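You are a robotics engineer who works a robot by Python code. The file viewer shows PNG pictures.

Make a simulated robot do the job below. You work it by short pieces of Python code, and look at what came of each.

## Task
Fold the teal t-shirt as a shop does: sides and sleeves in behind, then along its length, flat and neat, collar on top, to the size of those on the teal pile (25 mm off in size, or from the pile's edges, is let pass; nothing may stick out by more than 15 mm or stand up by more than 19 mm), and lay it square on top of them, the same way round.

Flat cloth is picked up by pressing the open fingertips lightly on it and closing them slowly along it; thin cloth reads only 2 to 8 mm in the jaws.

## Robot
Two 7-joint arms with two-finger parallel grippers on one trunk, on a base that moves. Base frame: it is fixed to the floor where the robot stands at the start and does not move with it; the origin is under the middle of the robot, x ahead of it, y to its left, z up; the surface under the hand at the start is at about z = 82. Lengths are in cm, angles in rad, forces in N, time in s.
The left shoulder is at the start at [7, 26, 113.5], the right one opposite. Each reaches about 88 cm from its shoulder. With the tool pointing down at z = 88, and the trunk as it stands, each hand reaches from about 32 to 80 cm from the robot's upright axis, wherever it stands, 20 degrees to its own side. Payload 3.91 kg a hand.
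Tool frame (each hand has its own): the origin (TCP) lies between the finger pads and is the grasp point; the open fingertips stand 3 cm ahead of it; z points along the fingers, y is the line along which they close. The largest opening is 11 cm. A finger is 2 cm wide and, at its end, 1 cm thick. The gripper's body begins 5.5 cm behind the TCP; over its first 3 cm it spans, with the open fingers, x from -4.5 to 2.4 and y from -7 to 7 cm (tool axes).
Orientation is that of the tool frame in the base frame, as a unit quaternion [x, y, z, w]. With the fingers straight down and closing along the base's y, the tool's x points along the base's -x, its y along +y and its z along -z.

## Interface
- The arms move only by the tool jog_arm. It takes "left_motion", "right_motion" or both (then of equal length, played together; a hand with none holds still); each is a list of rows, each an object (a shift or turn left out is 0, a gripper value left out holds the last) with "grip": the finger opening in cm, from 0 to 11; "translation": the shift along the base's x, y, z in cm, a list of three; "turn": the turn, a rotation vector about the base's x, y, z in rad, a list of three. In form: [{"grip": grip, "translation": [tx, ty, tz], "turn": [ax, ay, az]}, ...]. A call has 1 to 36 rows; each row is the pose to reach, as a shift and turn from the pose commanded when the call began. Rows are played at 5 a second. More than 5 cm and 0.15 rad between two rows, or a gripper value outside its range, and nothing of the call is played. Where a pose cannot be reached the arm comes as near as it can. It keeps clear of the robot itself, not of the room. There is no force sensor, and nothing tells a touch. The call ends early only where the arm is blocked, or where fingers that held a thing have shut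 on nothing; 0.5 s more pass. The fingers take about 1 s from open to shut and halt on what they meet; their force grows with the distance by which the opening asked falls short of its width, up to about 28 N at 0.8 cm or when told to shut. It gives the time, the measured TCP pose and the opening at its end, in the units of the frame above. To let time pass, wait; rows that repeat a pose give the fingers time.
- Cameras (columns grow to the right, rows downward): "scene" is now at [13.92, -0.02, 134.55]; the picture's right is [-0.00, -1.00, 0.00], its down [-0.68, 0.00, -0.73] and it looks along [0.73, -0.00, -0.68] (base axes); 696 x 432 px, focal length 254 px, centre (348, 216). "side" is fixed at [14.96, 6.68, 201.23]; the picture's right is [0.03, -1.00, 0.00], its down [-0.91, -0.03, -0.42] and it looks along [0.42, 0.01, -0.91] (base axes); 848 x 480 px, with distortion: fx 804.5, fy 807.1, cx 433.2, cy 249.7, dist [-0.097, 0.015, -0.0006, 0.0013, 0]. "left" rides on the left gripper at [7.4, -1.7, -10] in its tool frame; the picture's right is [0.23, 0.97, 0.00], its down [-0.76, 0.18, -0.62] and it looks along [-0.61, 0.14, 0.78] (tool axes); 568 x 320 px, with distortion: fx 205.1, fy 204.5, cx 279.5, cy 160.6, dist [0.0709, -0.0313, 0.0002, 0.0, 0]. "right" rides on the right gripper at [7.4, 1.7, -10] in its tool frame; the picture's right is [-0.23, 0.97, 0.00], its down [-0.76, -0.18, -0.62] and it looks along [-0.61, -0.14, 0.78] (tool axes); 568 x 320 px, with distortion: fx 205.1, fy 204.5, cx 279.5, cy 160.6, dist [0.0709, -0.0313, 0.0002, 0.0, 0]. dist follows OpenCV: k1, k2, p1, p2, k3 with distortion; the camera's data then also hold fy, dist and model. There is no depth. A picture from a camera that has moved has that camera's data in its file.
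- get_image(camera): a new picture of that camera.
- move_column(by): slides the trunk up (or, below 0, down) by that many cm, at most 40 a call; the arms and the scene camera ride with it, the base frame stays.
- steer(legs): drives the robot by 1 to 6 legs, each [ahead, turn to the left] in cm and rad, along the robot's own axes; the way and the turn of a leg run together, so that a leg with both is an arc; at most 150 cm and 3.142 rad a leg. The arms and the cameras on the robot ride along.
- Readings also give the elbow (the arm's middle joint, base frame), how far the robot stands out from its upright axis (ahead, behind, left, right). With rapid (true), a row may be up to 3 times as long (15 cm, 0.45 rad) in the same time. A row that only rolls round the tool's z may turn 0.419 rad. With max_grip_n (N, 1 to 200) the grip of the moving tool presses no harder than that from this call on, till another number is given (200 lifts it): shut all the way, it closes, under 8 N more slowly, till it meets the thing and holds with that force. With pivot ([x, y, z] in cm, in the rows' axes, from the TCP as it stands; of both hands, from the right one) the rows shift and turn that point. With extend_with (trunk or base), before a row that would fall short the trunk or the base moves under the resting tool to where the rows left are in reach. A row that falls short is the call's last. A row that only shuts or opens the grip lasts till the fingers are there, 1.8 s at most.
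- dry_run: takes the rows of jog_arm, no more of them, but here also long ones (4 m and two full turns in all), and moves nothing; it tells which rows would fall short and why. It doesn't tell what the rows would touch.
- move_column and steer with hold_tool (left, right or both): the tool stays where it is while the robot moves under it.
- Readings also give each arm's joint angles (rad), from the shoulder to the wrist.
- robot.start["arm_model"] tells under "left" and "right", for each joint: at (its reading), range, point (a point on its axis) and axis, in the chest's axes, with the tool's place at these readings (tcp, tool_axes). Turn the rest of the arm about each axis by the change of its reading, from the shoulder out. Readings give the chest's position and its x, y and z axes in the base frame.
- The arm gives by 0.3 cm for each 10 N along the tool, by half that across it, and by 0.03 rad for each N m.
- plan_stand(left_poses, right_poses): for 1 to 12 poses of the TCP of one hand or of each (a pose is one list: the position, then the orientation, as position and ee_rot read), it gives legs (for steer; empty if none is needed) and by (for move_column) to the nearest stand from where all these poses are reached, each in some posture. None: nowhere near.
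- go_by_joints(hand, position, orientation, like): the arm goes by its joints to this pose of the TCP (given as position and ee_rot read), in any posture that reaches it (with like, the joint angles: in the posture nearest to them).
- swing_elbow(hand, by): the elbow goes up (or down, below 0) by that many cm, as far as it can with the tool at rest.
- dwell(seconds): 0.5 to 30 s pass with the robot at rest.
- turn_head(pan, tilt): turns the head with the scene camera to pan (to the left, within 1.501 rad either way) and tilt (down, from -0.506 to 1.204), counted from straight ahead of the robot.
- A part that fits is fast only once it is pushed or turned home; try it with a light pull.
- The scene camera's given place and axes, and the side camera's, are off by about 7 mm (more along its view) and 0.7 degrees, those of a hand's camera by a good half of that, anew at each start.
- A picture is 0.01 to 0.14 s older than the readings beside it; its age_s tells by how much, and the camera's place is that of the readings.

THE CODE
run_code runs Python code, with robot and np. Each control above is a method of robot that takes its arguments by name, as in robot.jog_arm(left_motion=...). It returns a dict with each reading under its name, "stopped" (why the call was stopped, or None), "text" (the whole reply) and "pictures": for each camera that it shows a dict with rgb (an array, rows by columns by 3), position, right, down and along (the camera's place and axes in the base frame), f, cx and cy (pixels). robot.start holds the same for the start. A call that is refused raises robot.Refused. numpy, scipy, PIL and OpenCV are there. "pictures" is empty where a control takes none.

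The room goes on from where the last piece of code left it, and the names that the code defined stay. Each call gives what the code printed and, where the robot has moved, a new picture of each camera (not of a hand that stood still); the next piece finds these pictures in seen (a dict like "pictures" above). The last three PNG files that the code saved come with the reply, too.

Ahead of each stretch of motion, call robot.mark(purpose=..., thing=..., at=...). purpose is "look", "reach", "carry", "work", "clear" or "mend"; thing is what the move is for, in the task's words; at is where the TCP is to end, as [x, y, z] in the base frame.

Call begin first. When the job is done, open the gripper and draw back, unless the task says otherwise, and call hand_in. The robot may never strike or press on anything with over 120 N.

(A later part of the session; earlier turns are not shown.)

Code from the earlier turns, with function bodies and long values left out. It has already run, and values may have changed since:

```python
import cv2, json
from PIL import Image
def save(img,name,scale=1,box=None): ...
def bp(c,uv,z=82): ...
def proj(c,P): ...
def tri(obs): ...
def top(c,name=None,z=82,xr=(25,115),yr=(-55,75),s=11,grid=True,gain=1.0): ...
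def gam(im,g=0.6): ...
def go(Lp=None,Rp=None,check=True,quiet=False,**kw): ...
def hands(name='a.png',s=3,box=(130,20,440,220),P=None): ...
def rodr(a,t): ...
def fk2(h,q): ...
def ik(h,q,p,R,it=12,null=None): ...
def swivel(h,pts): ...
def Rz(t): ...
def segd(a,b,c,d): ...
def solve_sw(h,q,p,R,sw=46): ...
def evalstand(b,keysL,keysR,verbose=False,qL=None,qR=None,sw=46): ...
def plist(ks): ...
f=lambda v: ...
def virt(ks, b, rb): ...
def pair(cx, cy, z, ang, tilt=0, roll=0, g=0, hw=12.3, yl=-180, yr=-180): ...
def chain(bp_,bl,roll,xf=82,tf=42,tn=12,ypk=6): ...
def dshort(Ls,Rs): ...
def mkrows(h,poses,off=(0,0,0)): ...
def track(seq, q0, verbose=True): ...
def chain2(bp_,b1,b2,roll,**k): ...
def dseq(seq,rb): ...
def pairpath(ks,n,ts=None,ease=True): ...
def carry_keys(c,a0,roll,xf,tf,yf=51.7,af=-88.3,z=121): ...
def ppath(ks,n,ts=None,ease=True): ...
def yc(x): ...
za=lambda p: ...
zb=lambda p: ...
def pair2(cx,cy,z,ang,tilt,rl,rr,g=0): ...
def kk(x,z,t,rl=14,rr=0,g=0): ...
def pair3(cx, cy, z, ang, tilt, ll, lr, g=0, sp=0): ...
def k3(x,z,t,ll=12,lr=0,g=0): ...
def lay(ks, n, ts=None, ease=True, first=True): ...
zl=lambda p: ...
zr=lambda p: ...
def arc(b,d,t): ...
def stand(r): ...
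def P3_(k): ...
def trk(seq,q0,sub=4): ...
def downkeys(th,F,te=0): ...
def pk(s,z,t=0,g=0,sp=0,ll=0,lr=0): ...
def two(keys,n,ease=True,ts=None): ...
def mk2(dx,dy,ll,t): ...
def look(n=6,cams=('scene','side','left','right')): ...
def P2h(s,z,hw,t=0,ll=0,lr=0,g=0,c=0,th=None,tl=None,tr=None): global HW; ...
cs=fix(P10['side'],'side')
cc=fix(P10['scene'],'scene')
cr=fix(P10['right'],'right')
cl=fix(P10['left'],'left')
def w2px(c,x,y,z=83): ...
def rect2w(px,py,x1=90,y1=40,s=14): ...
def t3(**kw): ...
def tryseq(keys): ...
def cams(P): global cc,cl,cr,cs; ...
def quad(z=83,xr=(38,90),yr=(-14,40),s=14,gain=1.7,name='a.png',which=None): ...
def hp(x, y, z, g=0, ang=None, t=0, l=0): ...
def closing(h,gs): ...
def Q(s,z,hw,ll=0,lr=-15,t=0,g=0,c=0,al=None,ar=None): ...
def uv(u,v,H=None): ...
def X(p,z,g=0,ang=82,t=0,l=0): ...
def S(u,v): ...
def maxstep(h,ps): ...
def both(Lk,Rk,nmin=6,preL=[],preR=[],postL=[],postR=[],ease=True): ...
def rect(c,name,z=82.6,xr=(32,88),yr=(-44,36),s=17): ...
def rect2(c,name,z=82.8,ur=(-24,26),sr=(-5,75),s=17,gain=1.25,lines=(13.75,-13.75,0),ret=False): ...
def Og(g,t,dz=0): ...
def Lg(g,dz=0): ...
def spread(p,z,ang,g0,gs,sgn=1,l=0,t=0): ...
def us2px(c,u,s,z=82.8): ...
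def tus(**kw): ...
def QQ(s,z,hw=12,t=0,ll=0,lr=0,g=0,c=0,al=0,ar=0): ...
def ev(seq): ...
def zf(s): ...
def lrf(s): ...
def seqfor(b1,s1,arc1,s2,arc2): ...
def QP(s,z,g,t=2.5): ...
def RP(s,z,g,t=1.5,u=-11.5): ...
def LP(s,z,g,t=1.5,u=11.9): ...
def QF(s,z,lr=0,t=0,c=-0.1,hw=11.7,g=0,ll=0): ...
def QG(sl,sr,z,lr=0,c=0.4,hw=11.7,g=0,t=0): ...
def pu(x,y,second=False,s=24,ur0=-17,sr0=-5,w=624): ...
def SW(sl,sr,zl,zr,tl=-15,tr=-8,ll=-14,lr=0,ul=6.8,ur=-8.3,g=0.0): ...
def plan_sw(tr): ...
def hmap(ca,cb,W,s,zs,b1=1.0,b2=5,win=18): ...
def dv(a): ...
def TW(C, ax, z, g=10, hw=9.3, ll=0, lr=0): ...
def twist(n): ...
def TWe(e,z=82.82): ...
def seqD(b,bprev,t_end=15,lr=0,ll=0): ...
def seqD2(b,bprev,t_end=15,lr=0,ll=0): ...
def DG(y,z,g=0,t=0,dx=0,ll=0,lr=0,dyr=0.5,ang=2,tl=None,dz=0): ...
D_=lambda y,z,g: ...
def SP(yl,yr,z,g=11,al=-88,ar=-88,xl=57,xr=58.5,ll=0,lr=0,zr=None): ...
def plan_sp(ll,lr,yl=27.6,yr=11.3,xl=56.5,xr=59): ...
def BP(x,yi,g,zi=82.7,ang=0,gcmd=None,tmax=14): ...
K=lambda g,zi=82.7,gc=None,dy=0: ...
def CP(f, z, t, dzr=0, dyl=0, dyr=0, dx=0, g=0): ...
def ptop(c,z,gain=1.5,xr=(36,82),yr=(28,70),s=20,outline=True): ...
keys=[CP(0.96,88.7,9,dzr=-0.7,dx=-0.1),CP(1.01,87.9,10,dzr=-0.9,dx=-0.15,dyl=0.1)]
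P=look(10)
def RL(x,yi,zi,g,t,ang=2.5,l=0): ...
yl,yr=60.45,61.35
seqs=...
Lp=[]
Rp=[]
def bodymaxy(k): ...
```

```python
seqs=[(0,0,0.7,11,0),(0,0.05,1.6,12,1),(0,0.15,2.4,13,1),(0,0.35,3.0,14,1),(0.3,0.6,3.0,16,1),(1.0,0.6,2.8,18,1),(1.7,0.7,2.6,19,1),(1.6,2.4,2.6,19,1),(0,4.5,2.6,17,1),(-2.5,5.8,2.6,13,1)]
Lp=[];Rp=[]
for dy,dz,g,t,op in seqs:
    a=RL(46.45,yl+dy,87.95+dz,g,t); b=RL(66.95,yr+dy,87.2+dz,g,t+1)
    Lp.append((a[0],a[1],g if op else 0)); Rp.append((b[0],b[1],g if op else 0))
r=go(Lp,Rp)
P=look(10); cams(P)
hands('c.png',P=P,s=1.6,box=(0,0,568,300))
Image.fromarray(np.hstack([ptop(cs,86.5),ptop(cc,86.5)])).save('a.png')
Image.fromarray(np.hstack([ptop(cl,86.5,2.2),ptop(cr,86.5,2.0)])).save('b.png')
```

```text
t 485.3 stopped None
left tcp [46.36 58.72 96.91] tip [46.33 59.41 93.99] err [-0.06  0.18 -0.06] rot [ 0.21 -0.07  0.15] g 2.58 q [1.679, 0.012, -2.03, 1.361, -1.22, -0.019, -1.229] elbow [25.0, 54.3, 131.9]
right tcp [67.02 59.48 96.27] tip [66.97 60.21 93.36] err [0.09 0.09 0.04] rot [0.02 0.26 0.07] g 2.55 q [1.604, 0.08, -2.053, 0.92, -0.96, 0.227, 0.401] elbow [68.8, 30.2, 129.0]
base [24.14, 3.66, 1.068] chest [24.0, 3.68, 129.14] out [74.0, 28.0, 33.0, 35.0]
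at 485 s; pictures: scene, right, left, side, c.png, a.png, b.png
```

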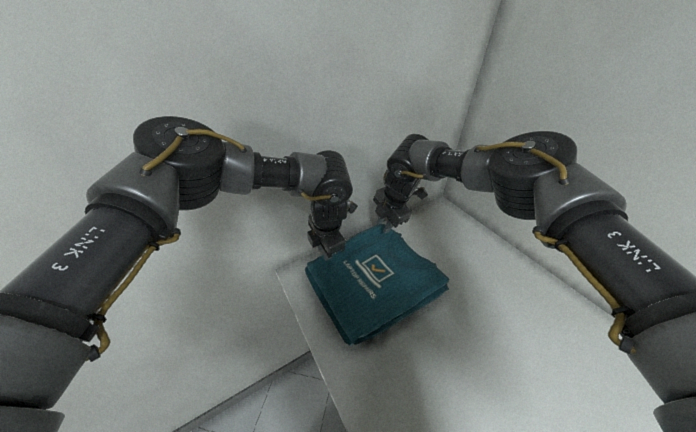

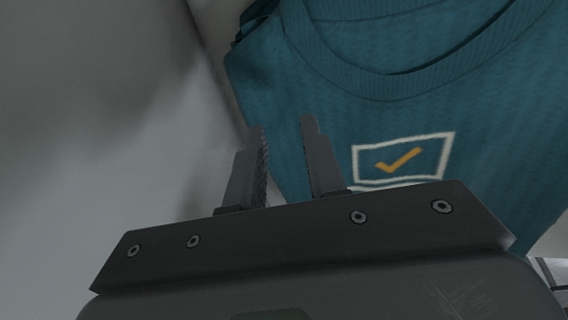

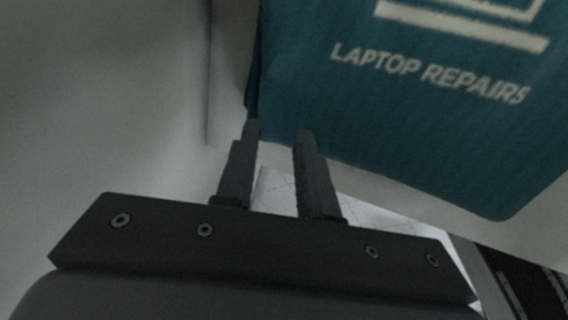

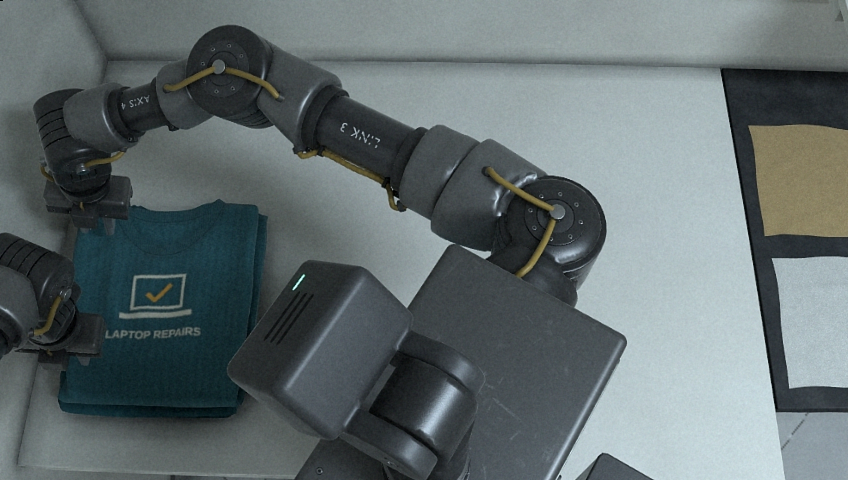

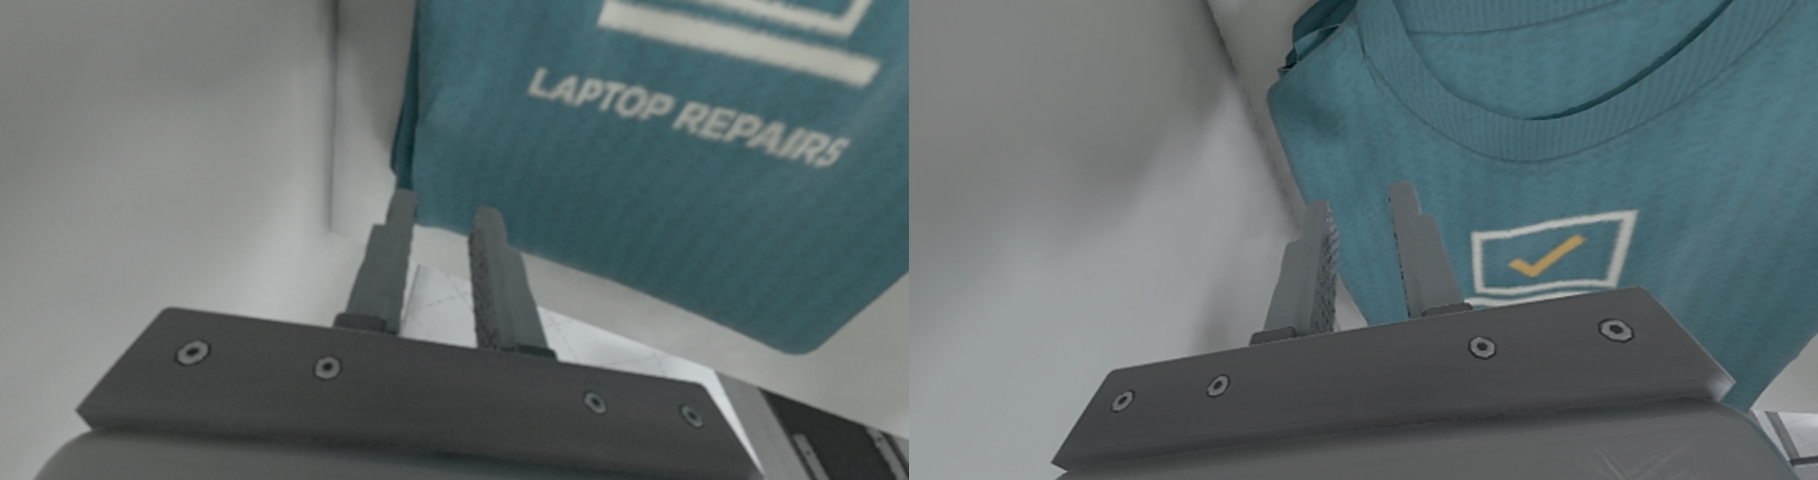

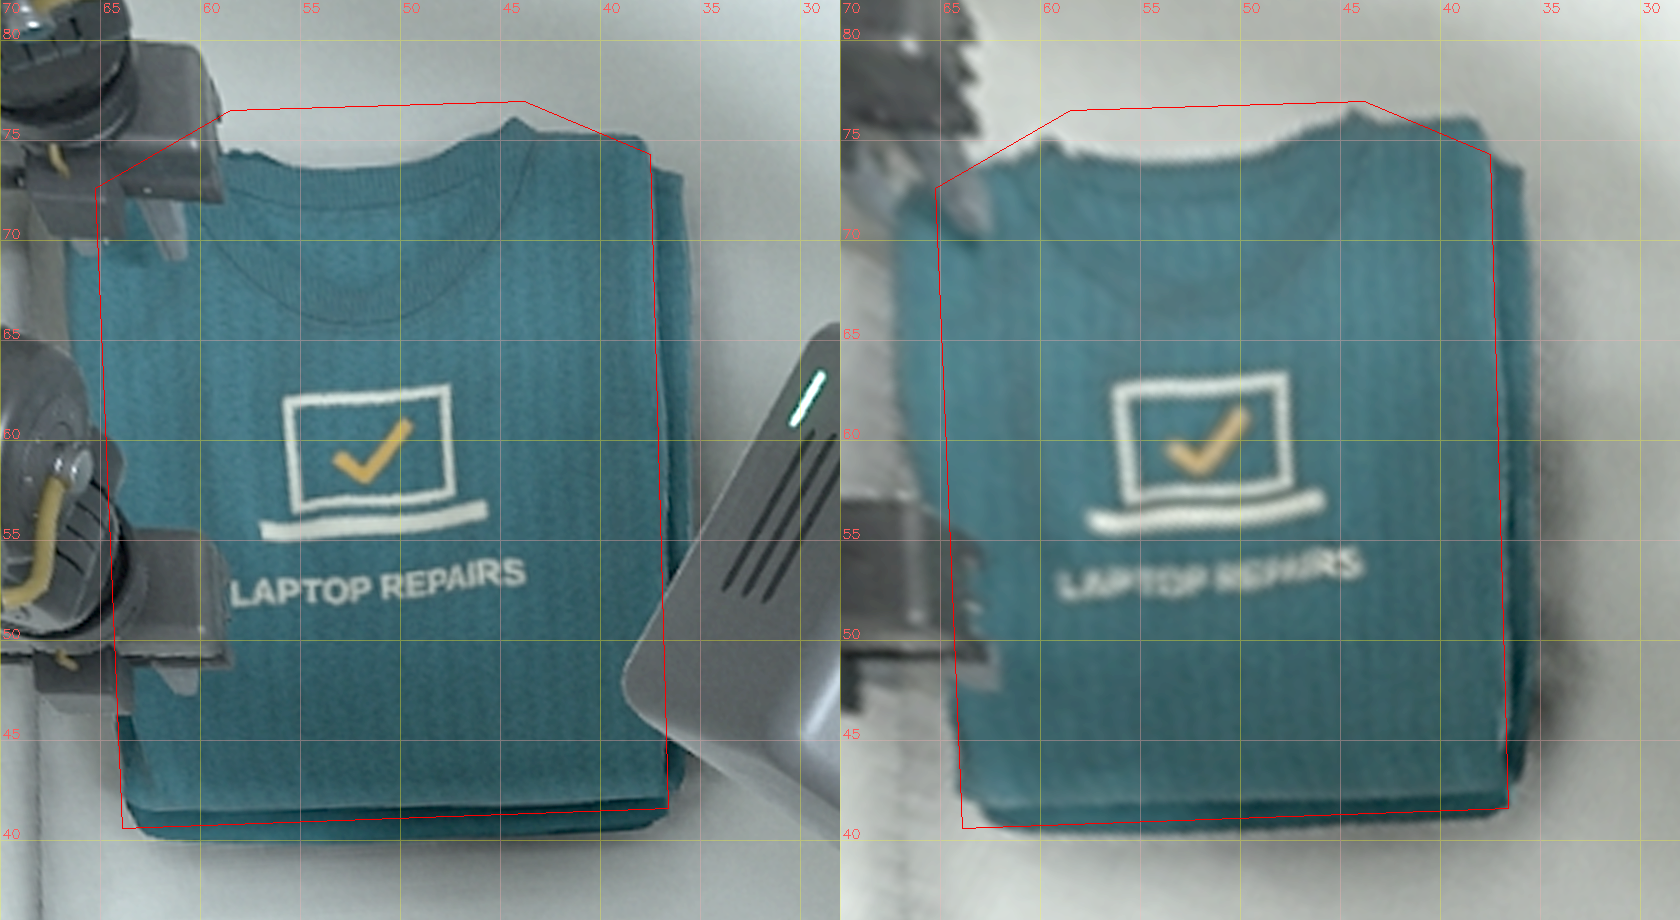

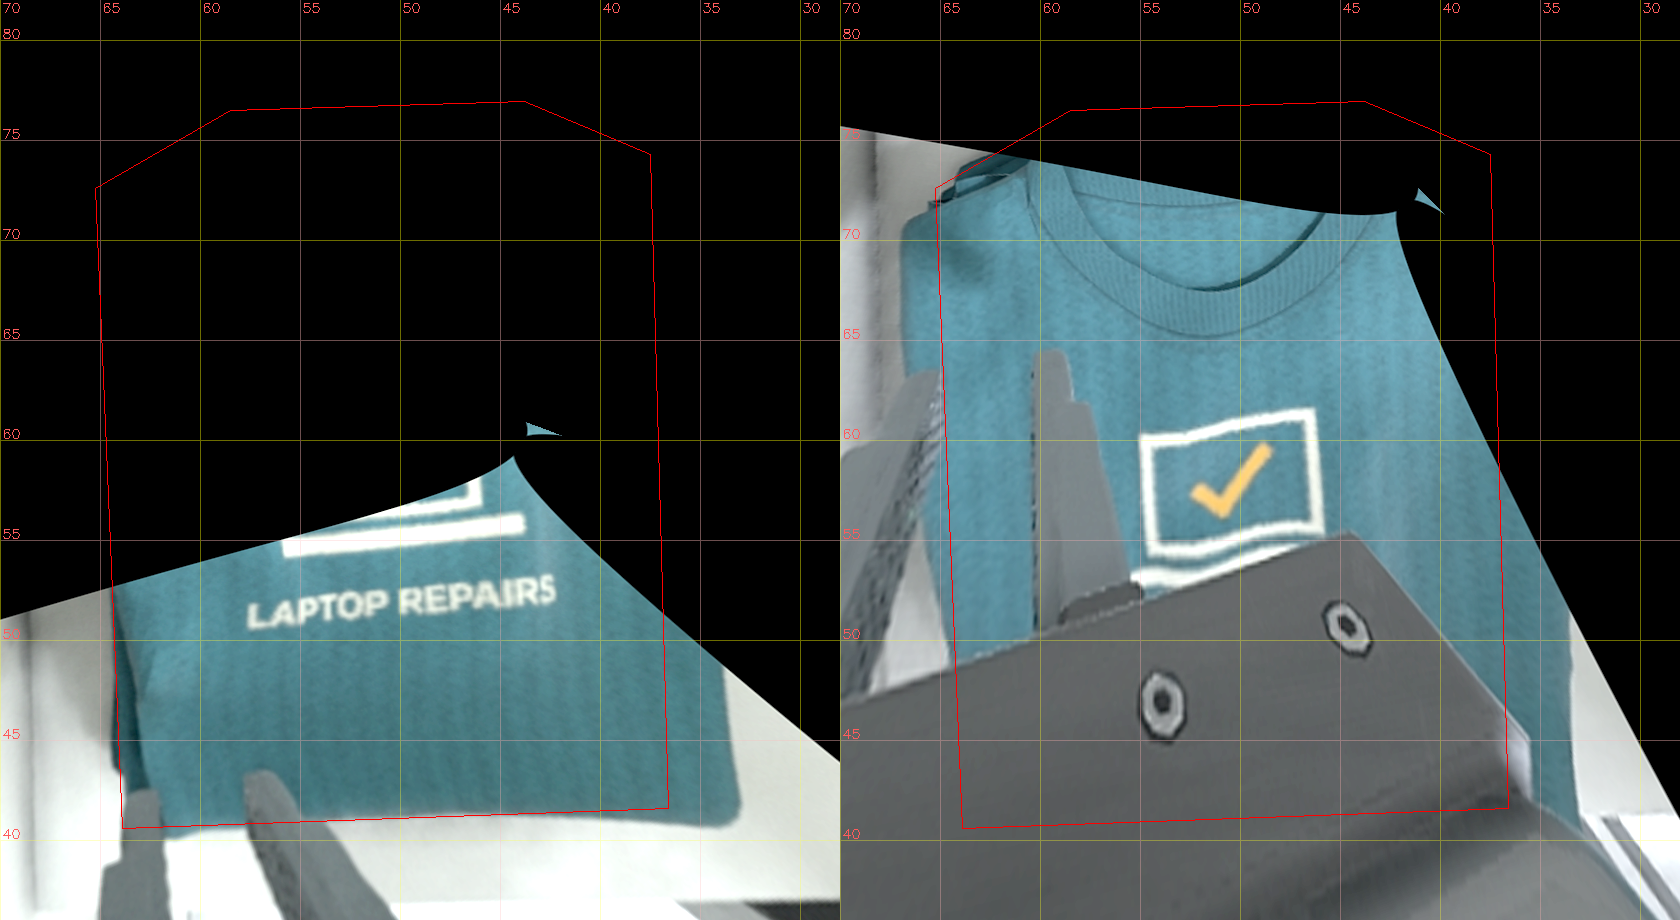

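```python
P=look(24); cams(P)
save(gam(np.clip(P['side']['rgb']*1.7,0,255)),'a.png',6,(40,180,290,430))
save(gam(np.clip(P['scene']['rgb']*1.9,0,255)),'b.png',9,(295,210,465,360))
save(gam(np.clip(P['right']['rgb']*1.9,0,255)),'c.png',4,(180,0,568,300))
print([c['position'] for c in (cs,cc,cl,cr)])
```

```text
[array([ 15.25,   7.07, 201.16]), array([ 30.66,  15.48, 150.36]), array([ 53.71,  58.39, 106.84]), array([ 74.93,  55.73, 105.81])]
at 485 s; pictures: a.png, b.png, c.png
```

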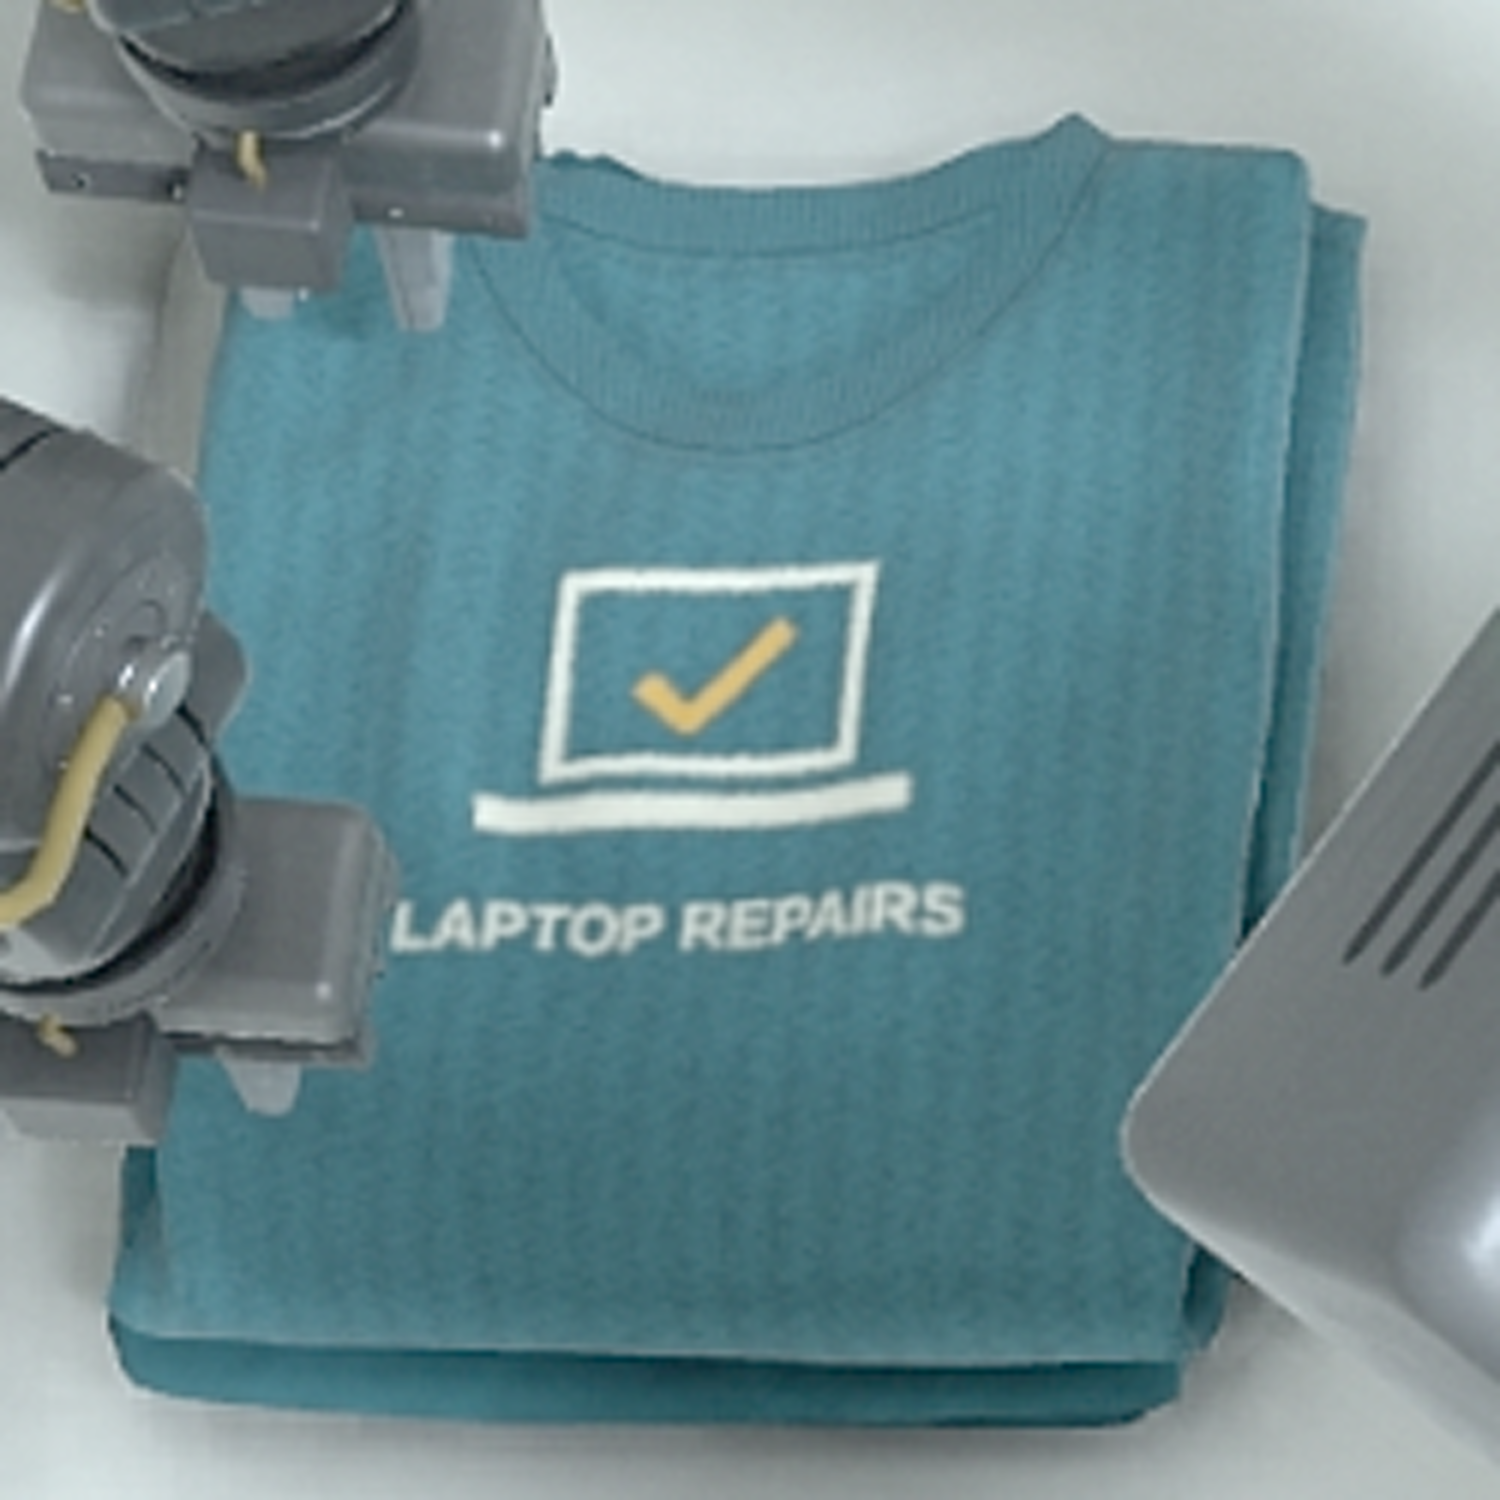

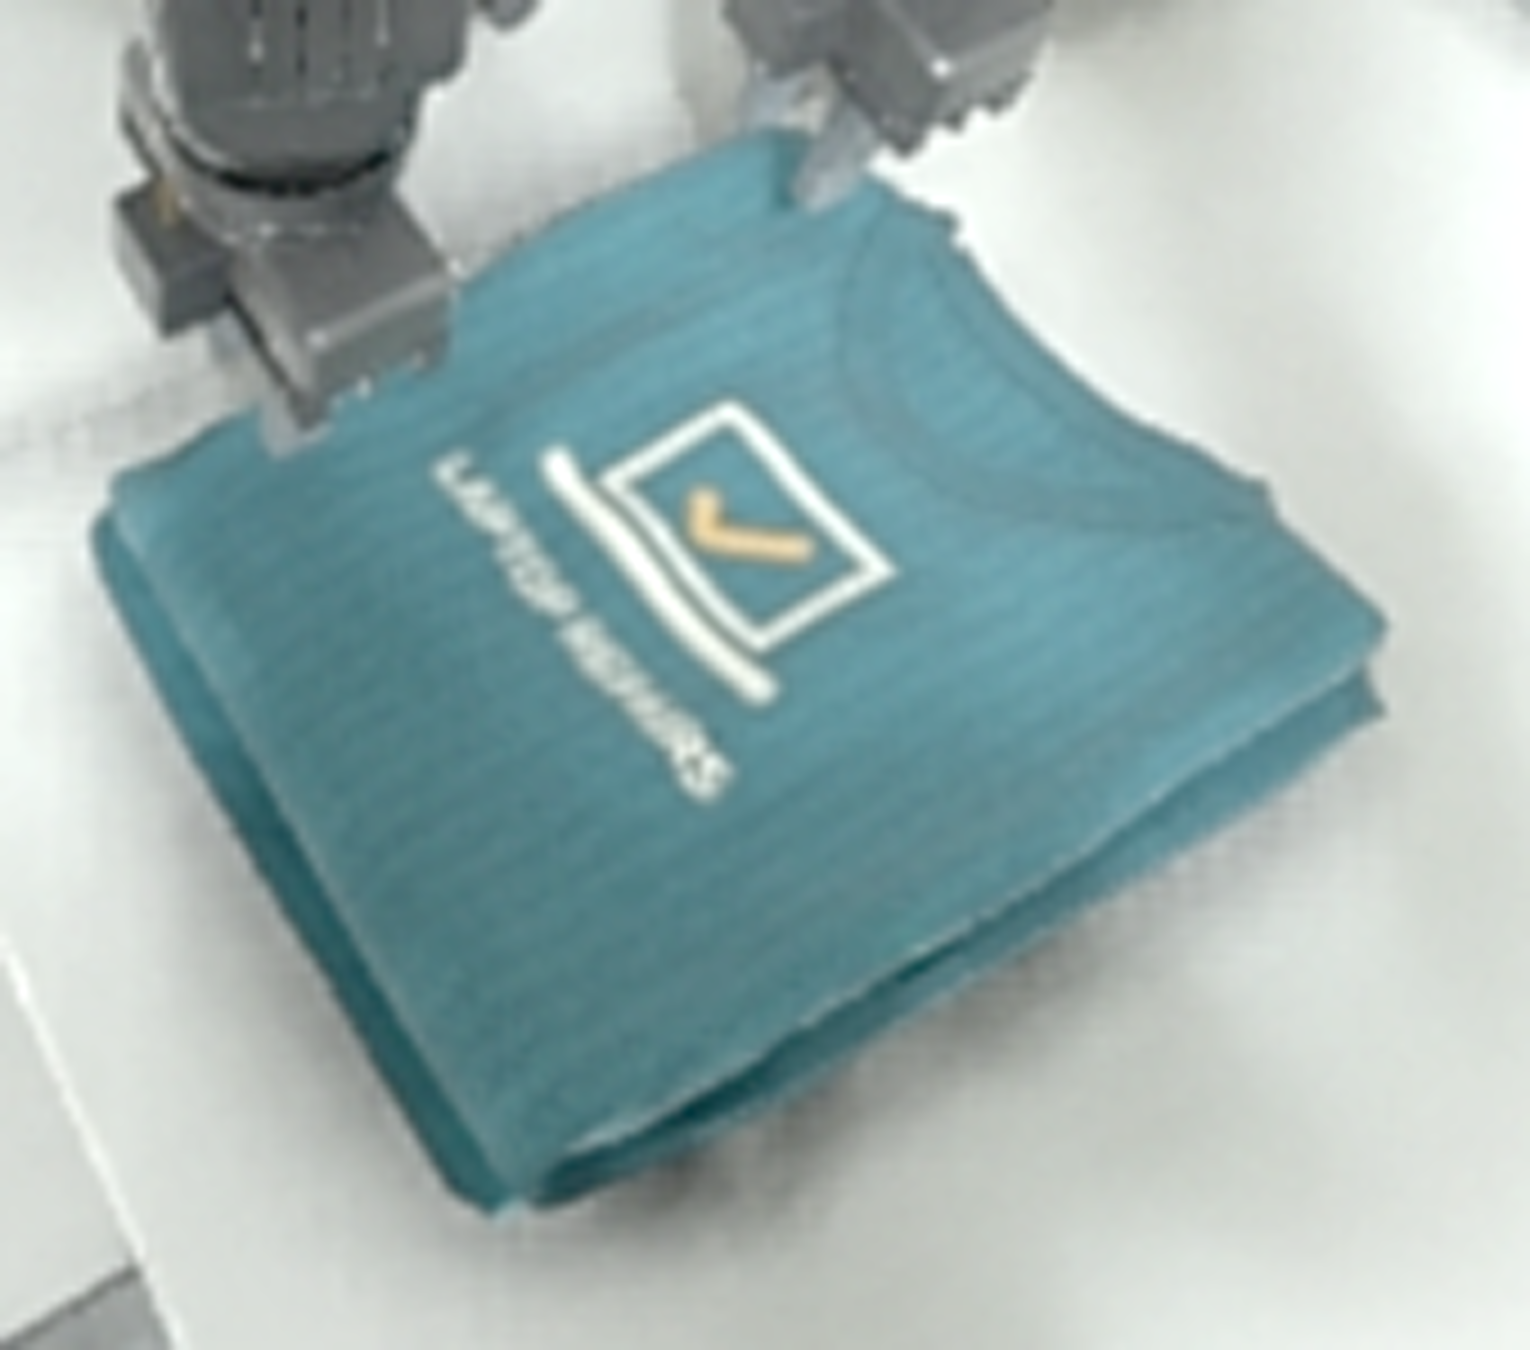

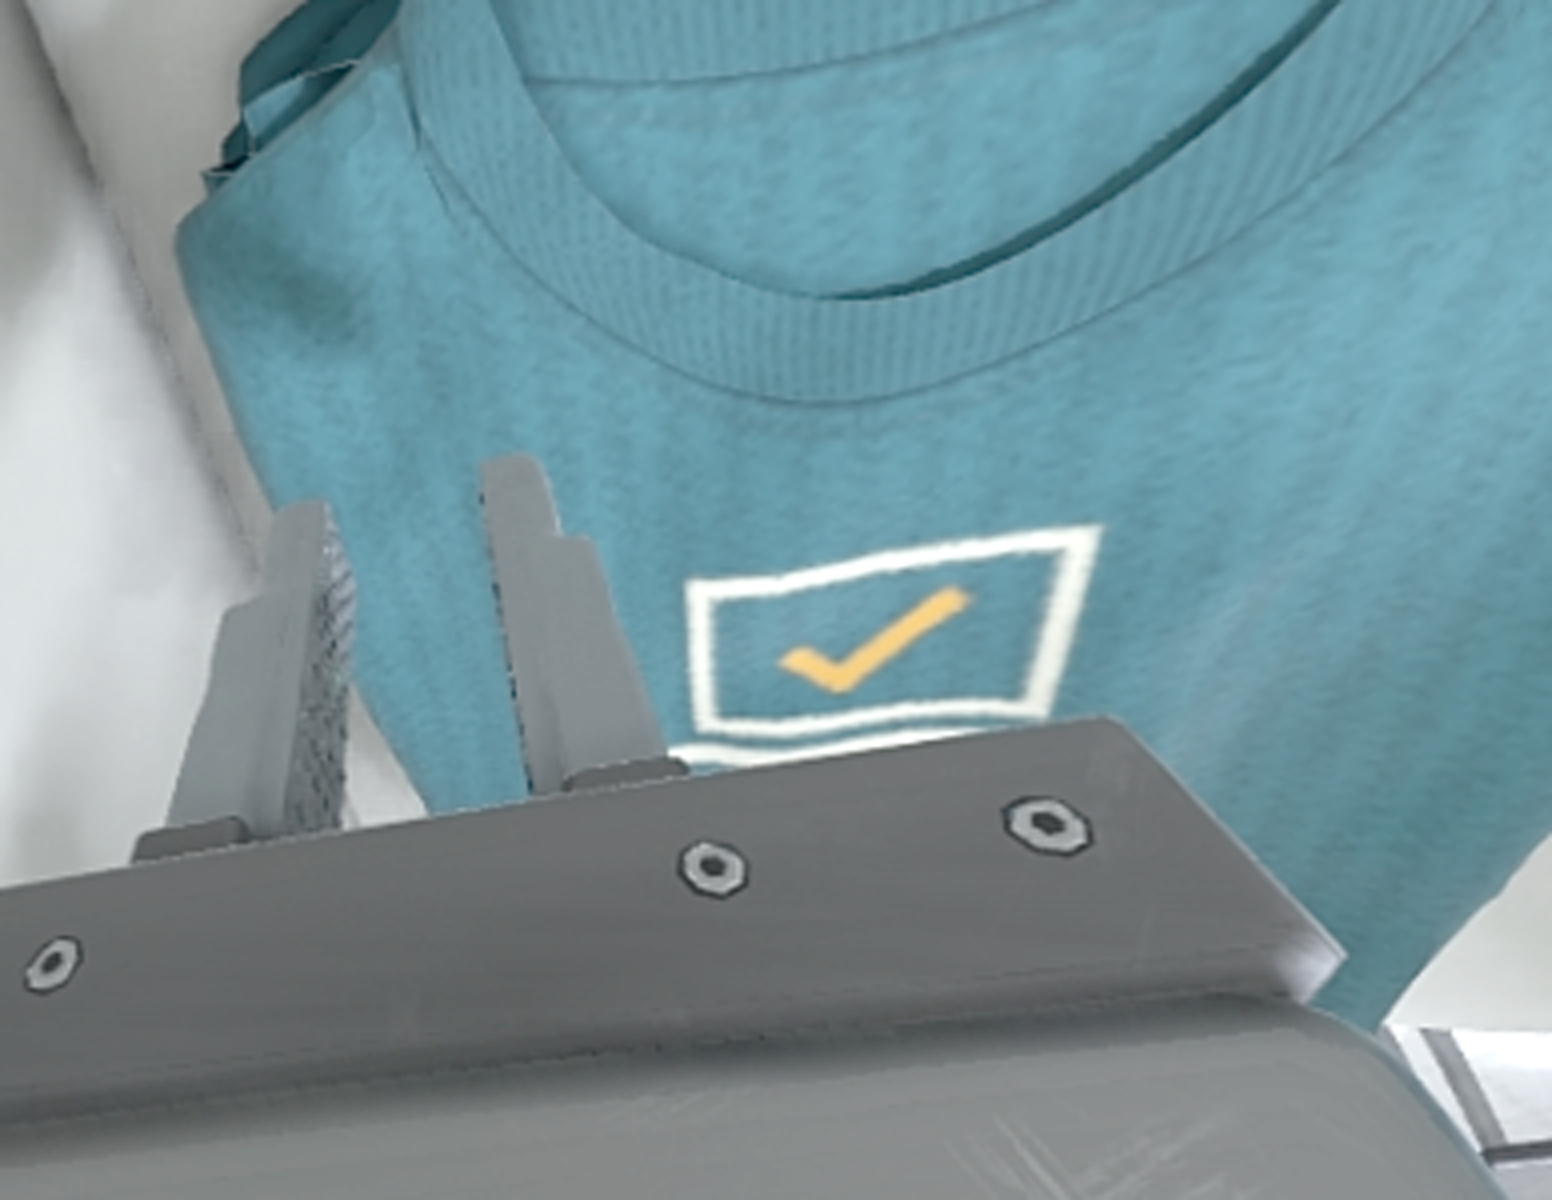

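```python
ps=lambda x,y:(40+x/6-0.42,180+y/6-0.42); pc=lambda x,y:(295+x/9-0.44,210+y/9-0.44); pr_=lambda x,y:(180+x/4-0.38,y/4-0.38)
def T(name,**kw):
    C={'cs':cs,'cc':cc,'cr':cr,'cl':cl}
    p,res=tri([(C[k],np.array(v)) for k,v in kw.items()]); print(name,p.round(2),[x.tolist() for x in res]); return p
T('logo TL',cs=ps(565,568),cr=pr_(686,580));T('logo TR',cs=ps(878,562),cr=pr_(1104,524));T('logo BL',cs=ps(538,785),cr=pr_(697,735));T('logo BR',cs=ps(856,762),cr=pr_(1047,718))
T('check',cs=ps(688,737),cr=pr_(838,693))
T('collar bottom',cs=ps(740,452),cr=pr_(830,405))
T('hem right corner',cs=ps(1367,218),cc=pc(1387,712))
T('shoulder right corner',cs=ps(1303,157),cc=pc(1388,622))
T('collar tip right',cs=ps(1077,113),cc=pc(1268,485))
T('left shoulder',cr=pr_(180,225),cc=pc(775,128))
def xy2px(c,x,y,z=86.5): return proj(c,[x,y,z])[0]
T('text L',cl=xy2px(cl,50.6,57.6),cs=ps(392,950))
T('bar L',cl=xy2px(cl,54.2,55.7),cs=ps(474,830))
T('bar R',cl=xy2px(cl,55.4,43.8),cs=ps(908,807))
T('text S',cl=xy2px(cl,52.0,42.3),cs=ps(962,930))
# left edge of the top at x=65: crossing of the two views
for z in (86.5,87.5,88.5,89.5):
    print(z,'cs',bp(cs,[ps(203,440)],z).round(1),'cr',bp(cr,[pr_(235,420)],z).round(1),'cc',bp(cc,[pc(640,183)],z).round(1))
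```

```text
logo TL [61.6  55.13 88.2 ] [[0.0, -0.0], [-0.0, 0.0]]
logo TR [62.39 46.96 87.71] [[0.9, -0.5], [-2.1, 1.0]]
logo BL [55.72 54.72 88.06] [[0.2, -0.0], [-0.2, 0.1]]
logo BR [56.75 46.59 87.98] [[0.5, -0.2], [-0.9, 0.3]]
check [57.29 51.2  87.75] [[0.1, -0.0], [-0.1, 0.1]]
collar bottom [65.5  51.94 86.78] [[-2.0, 0.8], [3.9, -2.3]]
hem right corner [72.43 35.37 88.22] [[0.4, -0.1], [-0.2, -0.1]]
shoulder right corner [72.35 36.42 91.69] [[0.2, -0.1], [-0.1, -0.1]]
collar tip right [75.54 43.72 87.8 ] [[0.6, -0.3], [-0.4, -0.1]]
left shoulder [71.19 66.02 87.57] [[-0.6, 0.4], [0.1, 0.2]]
text L [50.98 57.59 88.44] [[1.5, -0.8], [-0.7, 0.5]]
bar L [54.19 55.96 88.63] [[0.7, -0.7], [-0.2, 0.3]]
bar R [55.35 45.04 88.29] [[1.9, -1.2], [-0.2, 0.7]]
text S [52.27 43.32 87.89] [[2.9, -1.4], [-0.5, 1.0]]
86.5 cs [[65.6 66.5 86.5]] cr [[66.1 66.9 86.5]] cc [[65.6 67.1 86.5]]
87.5 cs [[65.1 66.  87.5]] cr [[66.6 66.3 87.5]] cc [[65.1 66.2 87.5]]
88.5 cs [[64.7 65.5 88.5]] cr [[67.  65.7 88.5]] cc [[64.5 65.4 88.5]]
89.5 cs [[64.2 65.  89.5]] cr [[67.5 65.2 89.5]] cc [[64.  64.6 89.5]]
at 485 s; pictures: none, as the robot has not moved
```

```python
P=look(10); cams(P)
Image.fromarray(np.hstack([ptop(cs,87,s=16),ptop(cc,87,s=16)])).save('a.png')
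Image.fromarray(np.vstack([cv2.resize(gam(P[h]['rgb']),None,fx=2,fy=2,interpolation=cv2.INTER_CUBIC) for h in ['left','right']])).save('b.png')
save(gam(P['scene']['rgb']),'c.png',2)
```

```text
at 485 s; pictures: a.png, b.png, c.png
```

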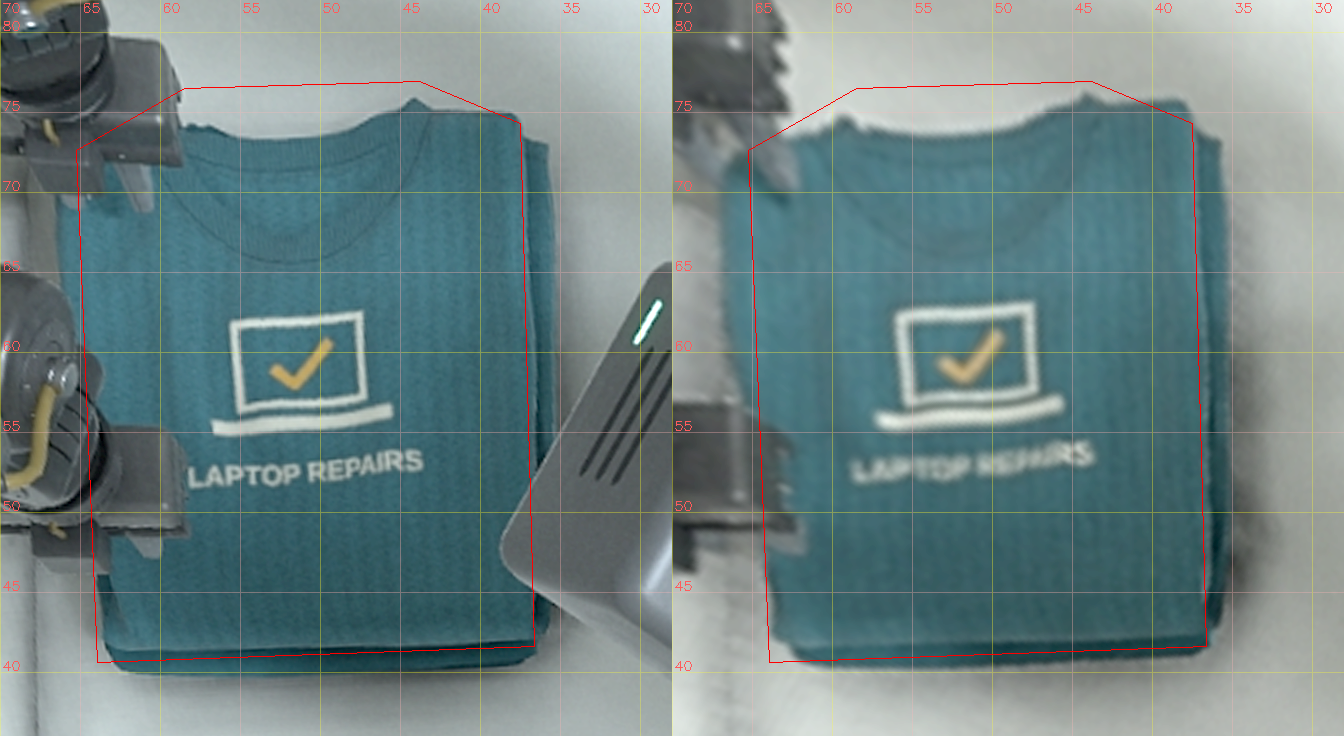

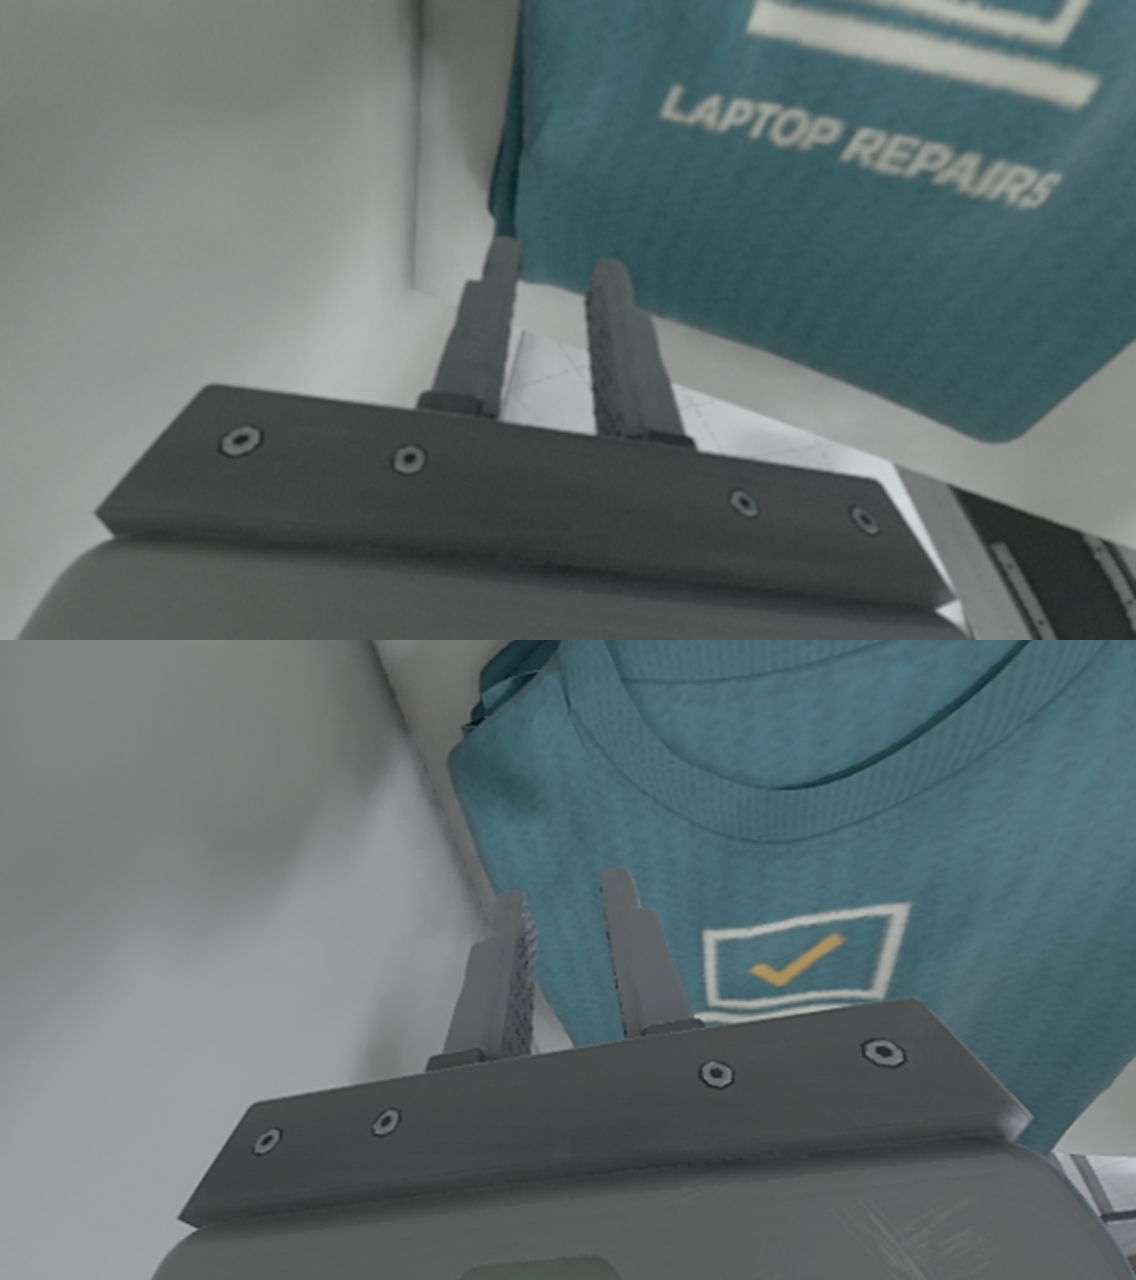

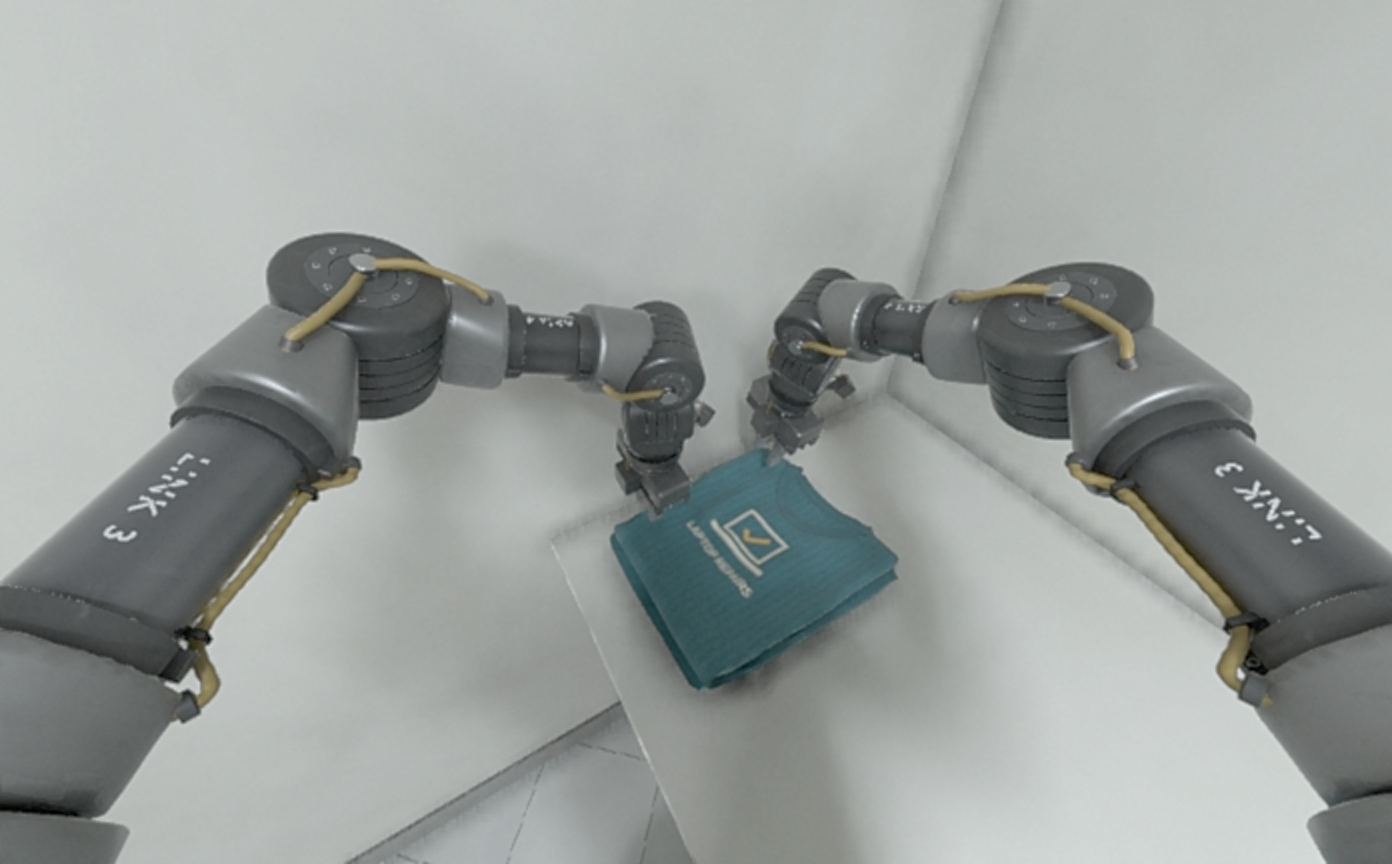

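```python
P0=P; cr0,cl0=cr,cl
robot.mark(purpose='reach',thing='teal t-shirt, right side of the top half',at=[65.5,42.5,94.5])
Lp,Rp=both([hp(46.0,47,92.5,2.6,ang=2.5)],[hp(65.5,42.5,91.5,2.6,ang=2.5)],nmin=9)
r=go(Lp,Rp)
P=look(10); cams(P)
Image.fromarray(np.vstack([cv2.resize(gam(P[h]['rgb']),None,fx=2,fy=2,interpolation=cv2.INTER_CUBIC) for h in ['left','right']])).save('b.png')
Image.fromarray(np.hstack([ptop(cs,87,s=16),ptop(cc,87,s=16)])).save('a.png')
```

```text
t 487.6 stopped None
left tcp [46.07 47.11 95.47] tip [46.05 47.11 92.47] err [ 0.07  0.11 -0.03] rot [-0.01  0.34  0.14] g 2.58 q [1.62, 0.01, -1.925, 1.578, -1.22, 0.051, -1.021] elbow [25.2, 54.2, 130.1]
right tcp [65.62 42.49 94.46] tip [65.62 42.5  91.46] err [ 0.12 -0.01 -0.04] rot [0.11 0.   0.02] g 2.55 q [1.639, 0.349, -2.014, 1.595, -1.15, 0.054, 0.693] elbow [76.8, 24.1, 130.5]
base [24.14, 3.66, 1.068] chest [24.04, 3.61, 129.32] out [60.0, 28.0, 32.0, 44.0]
at 488 s; pictures: scene, right, left, side, b.png, a.png
```

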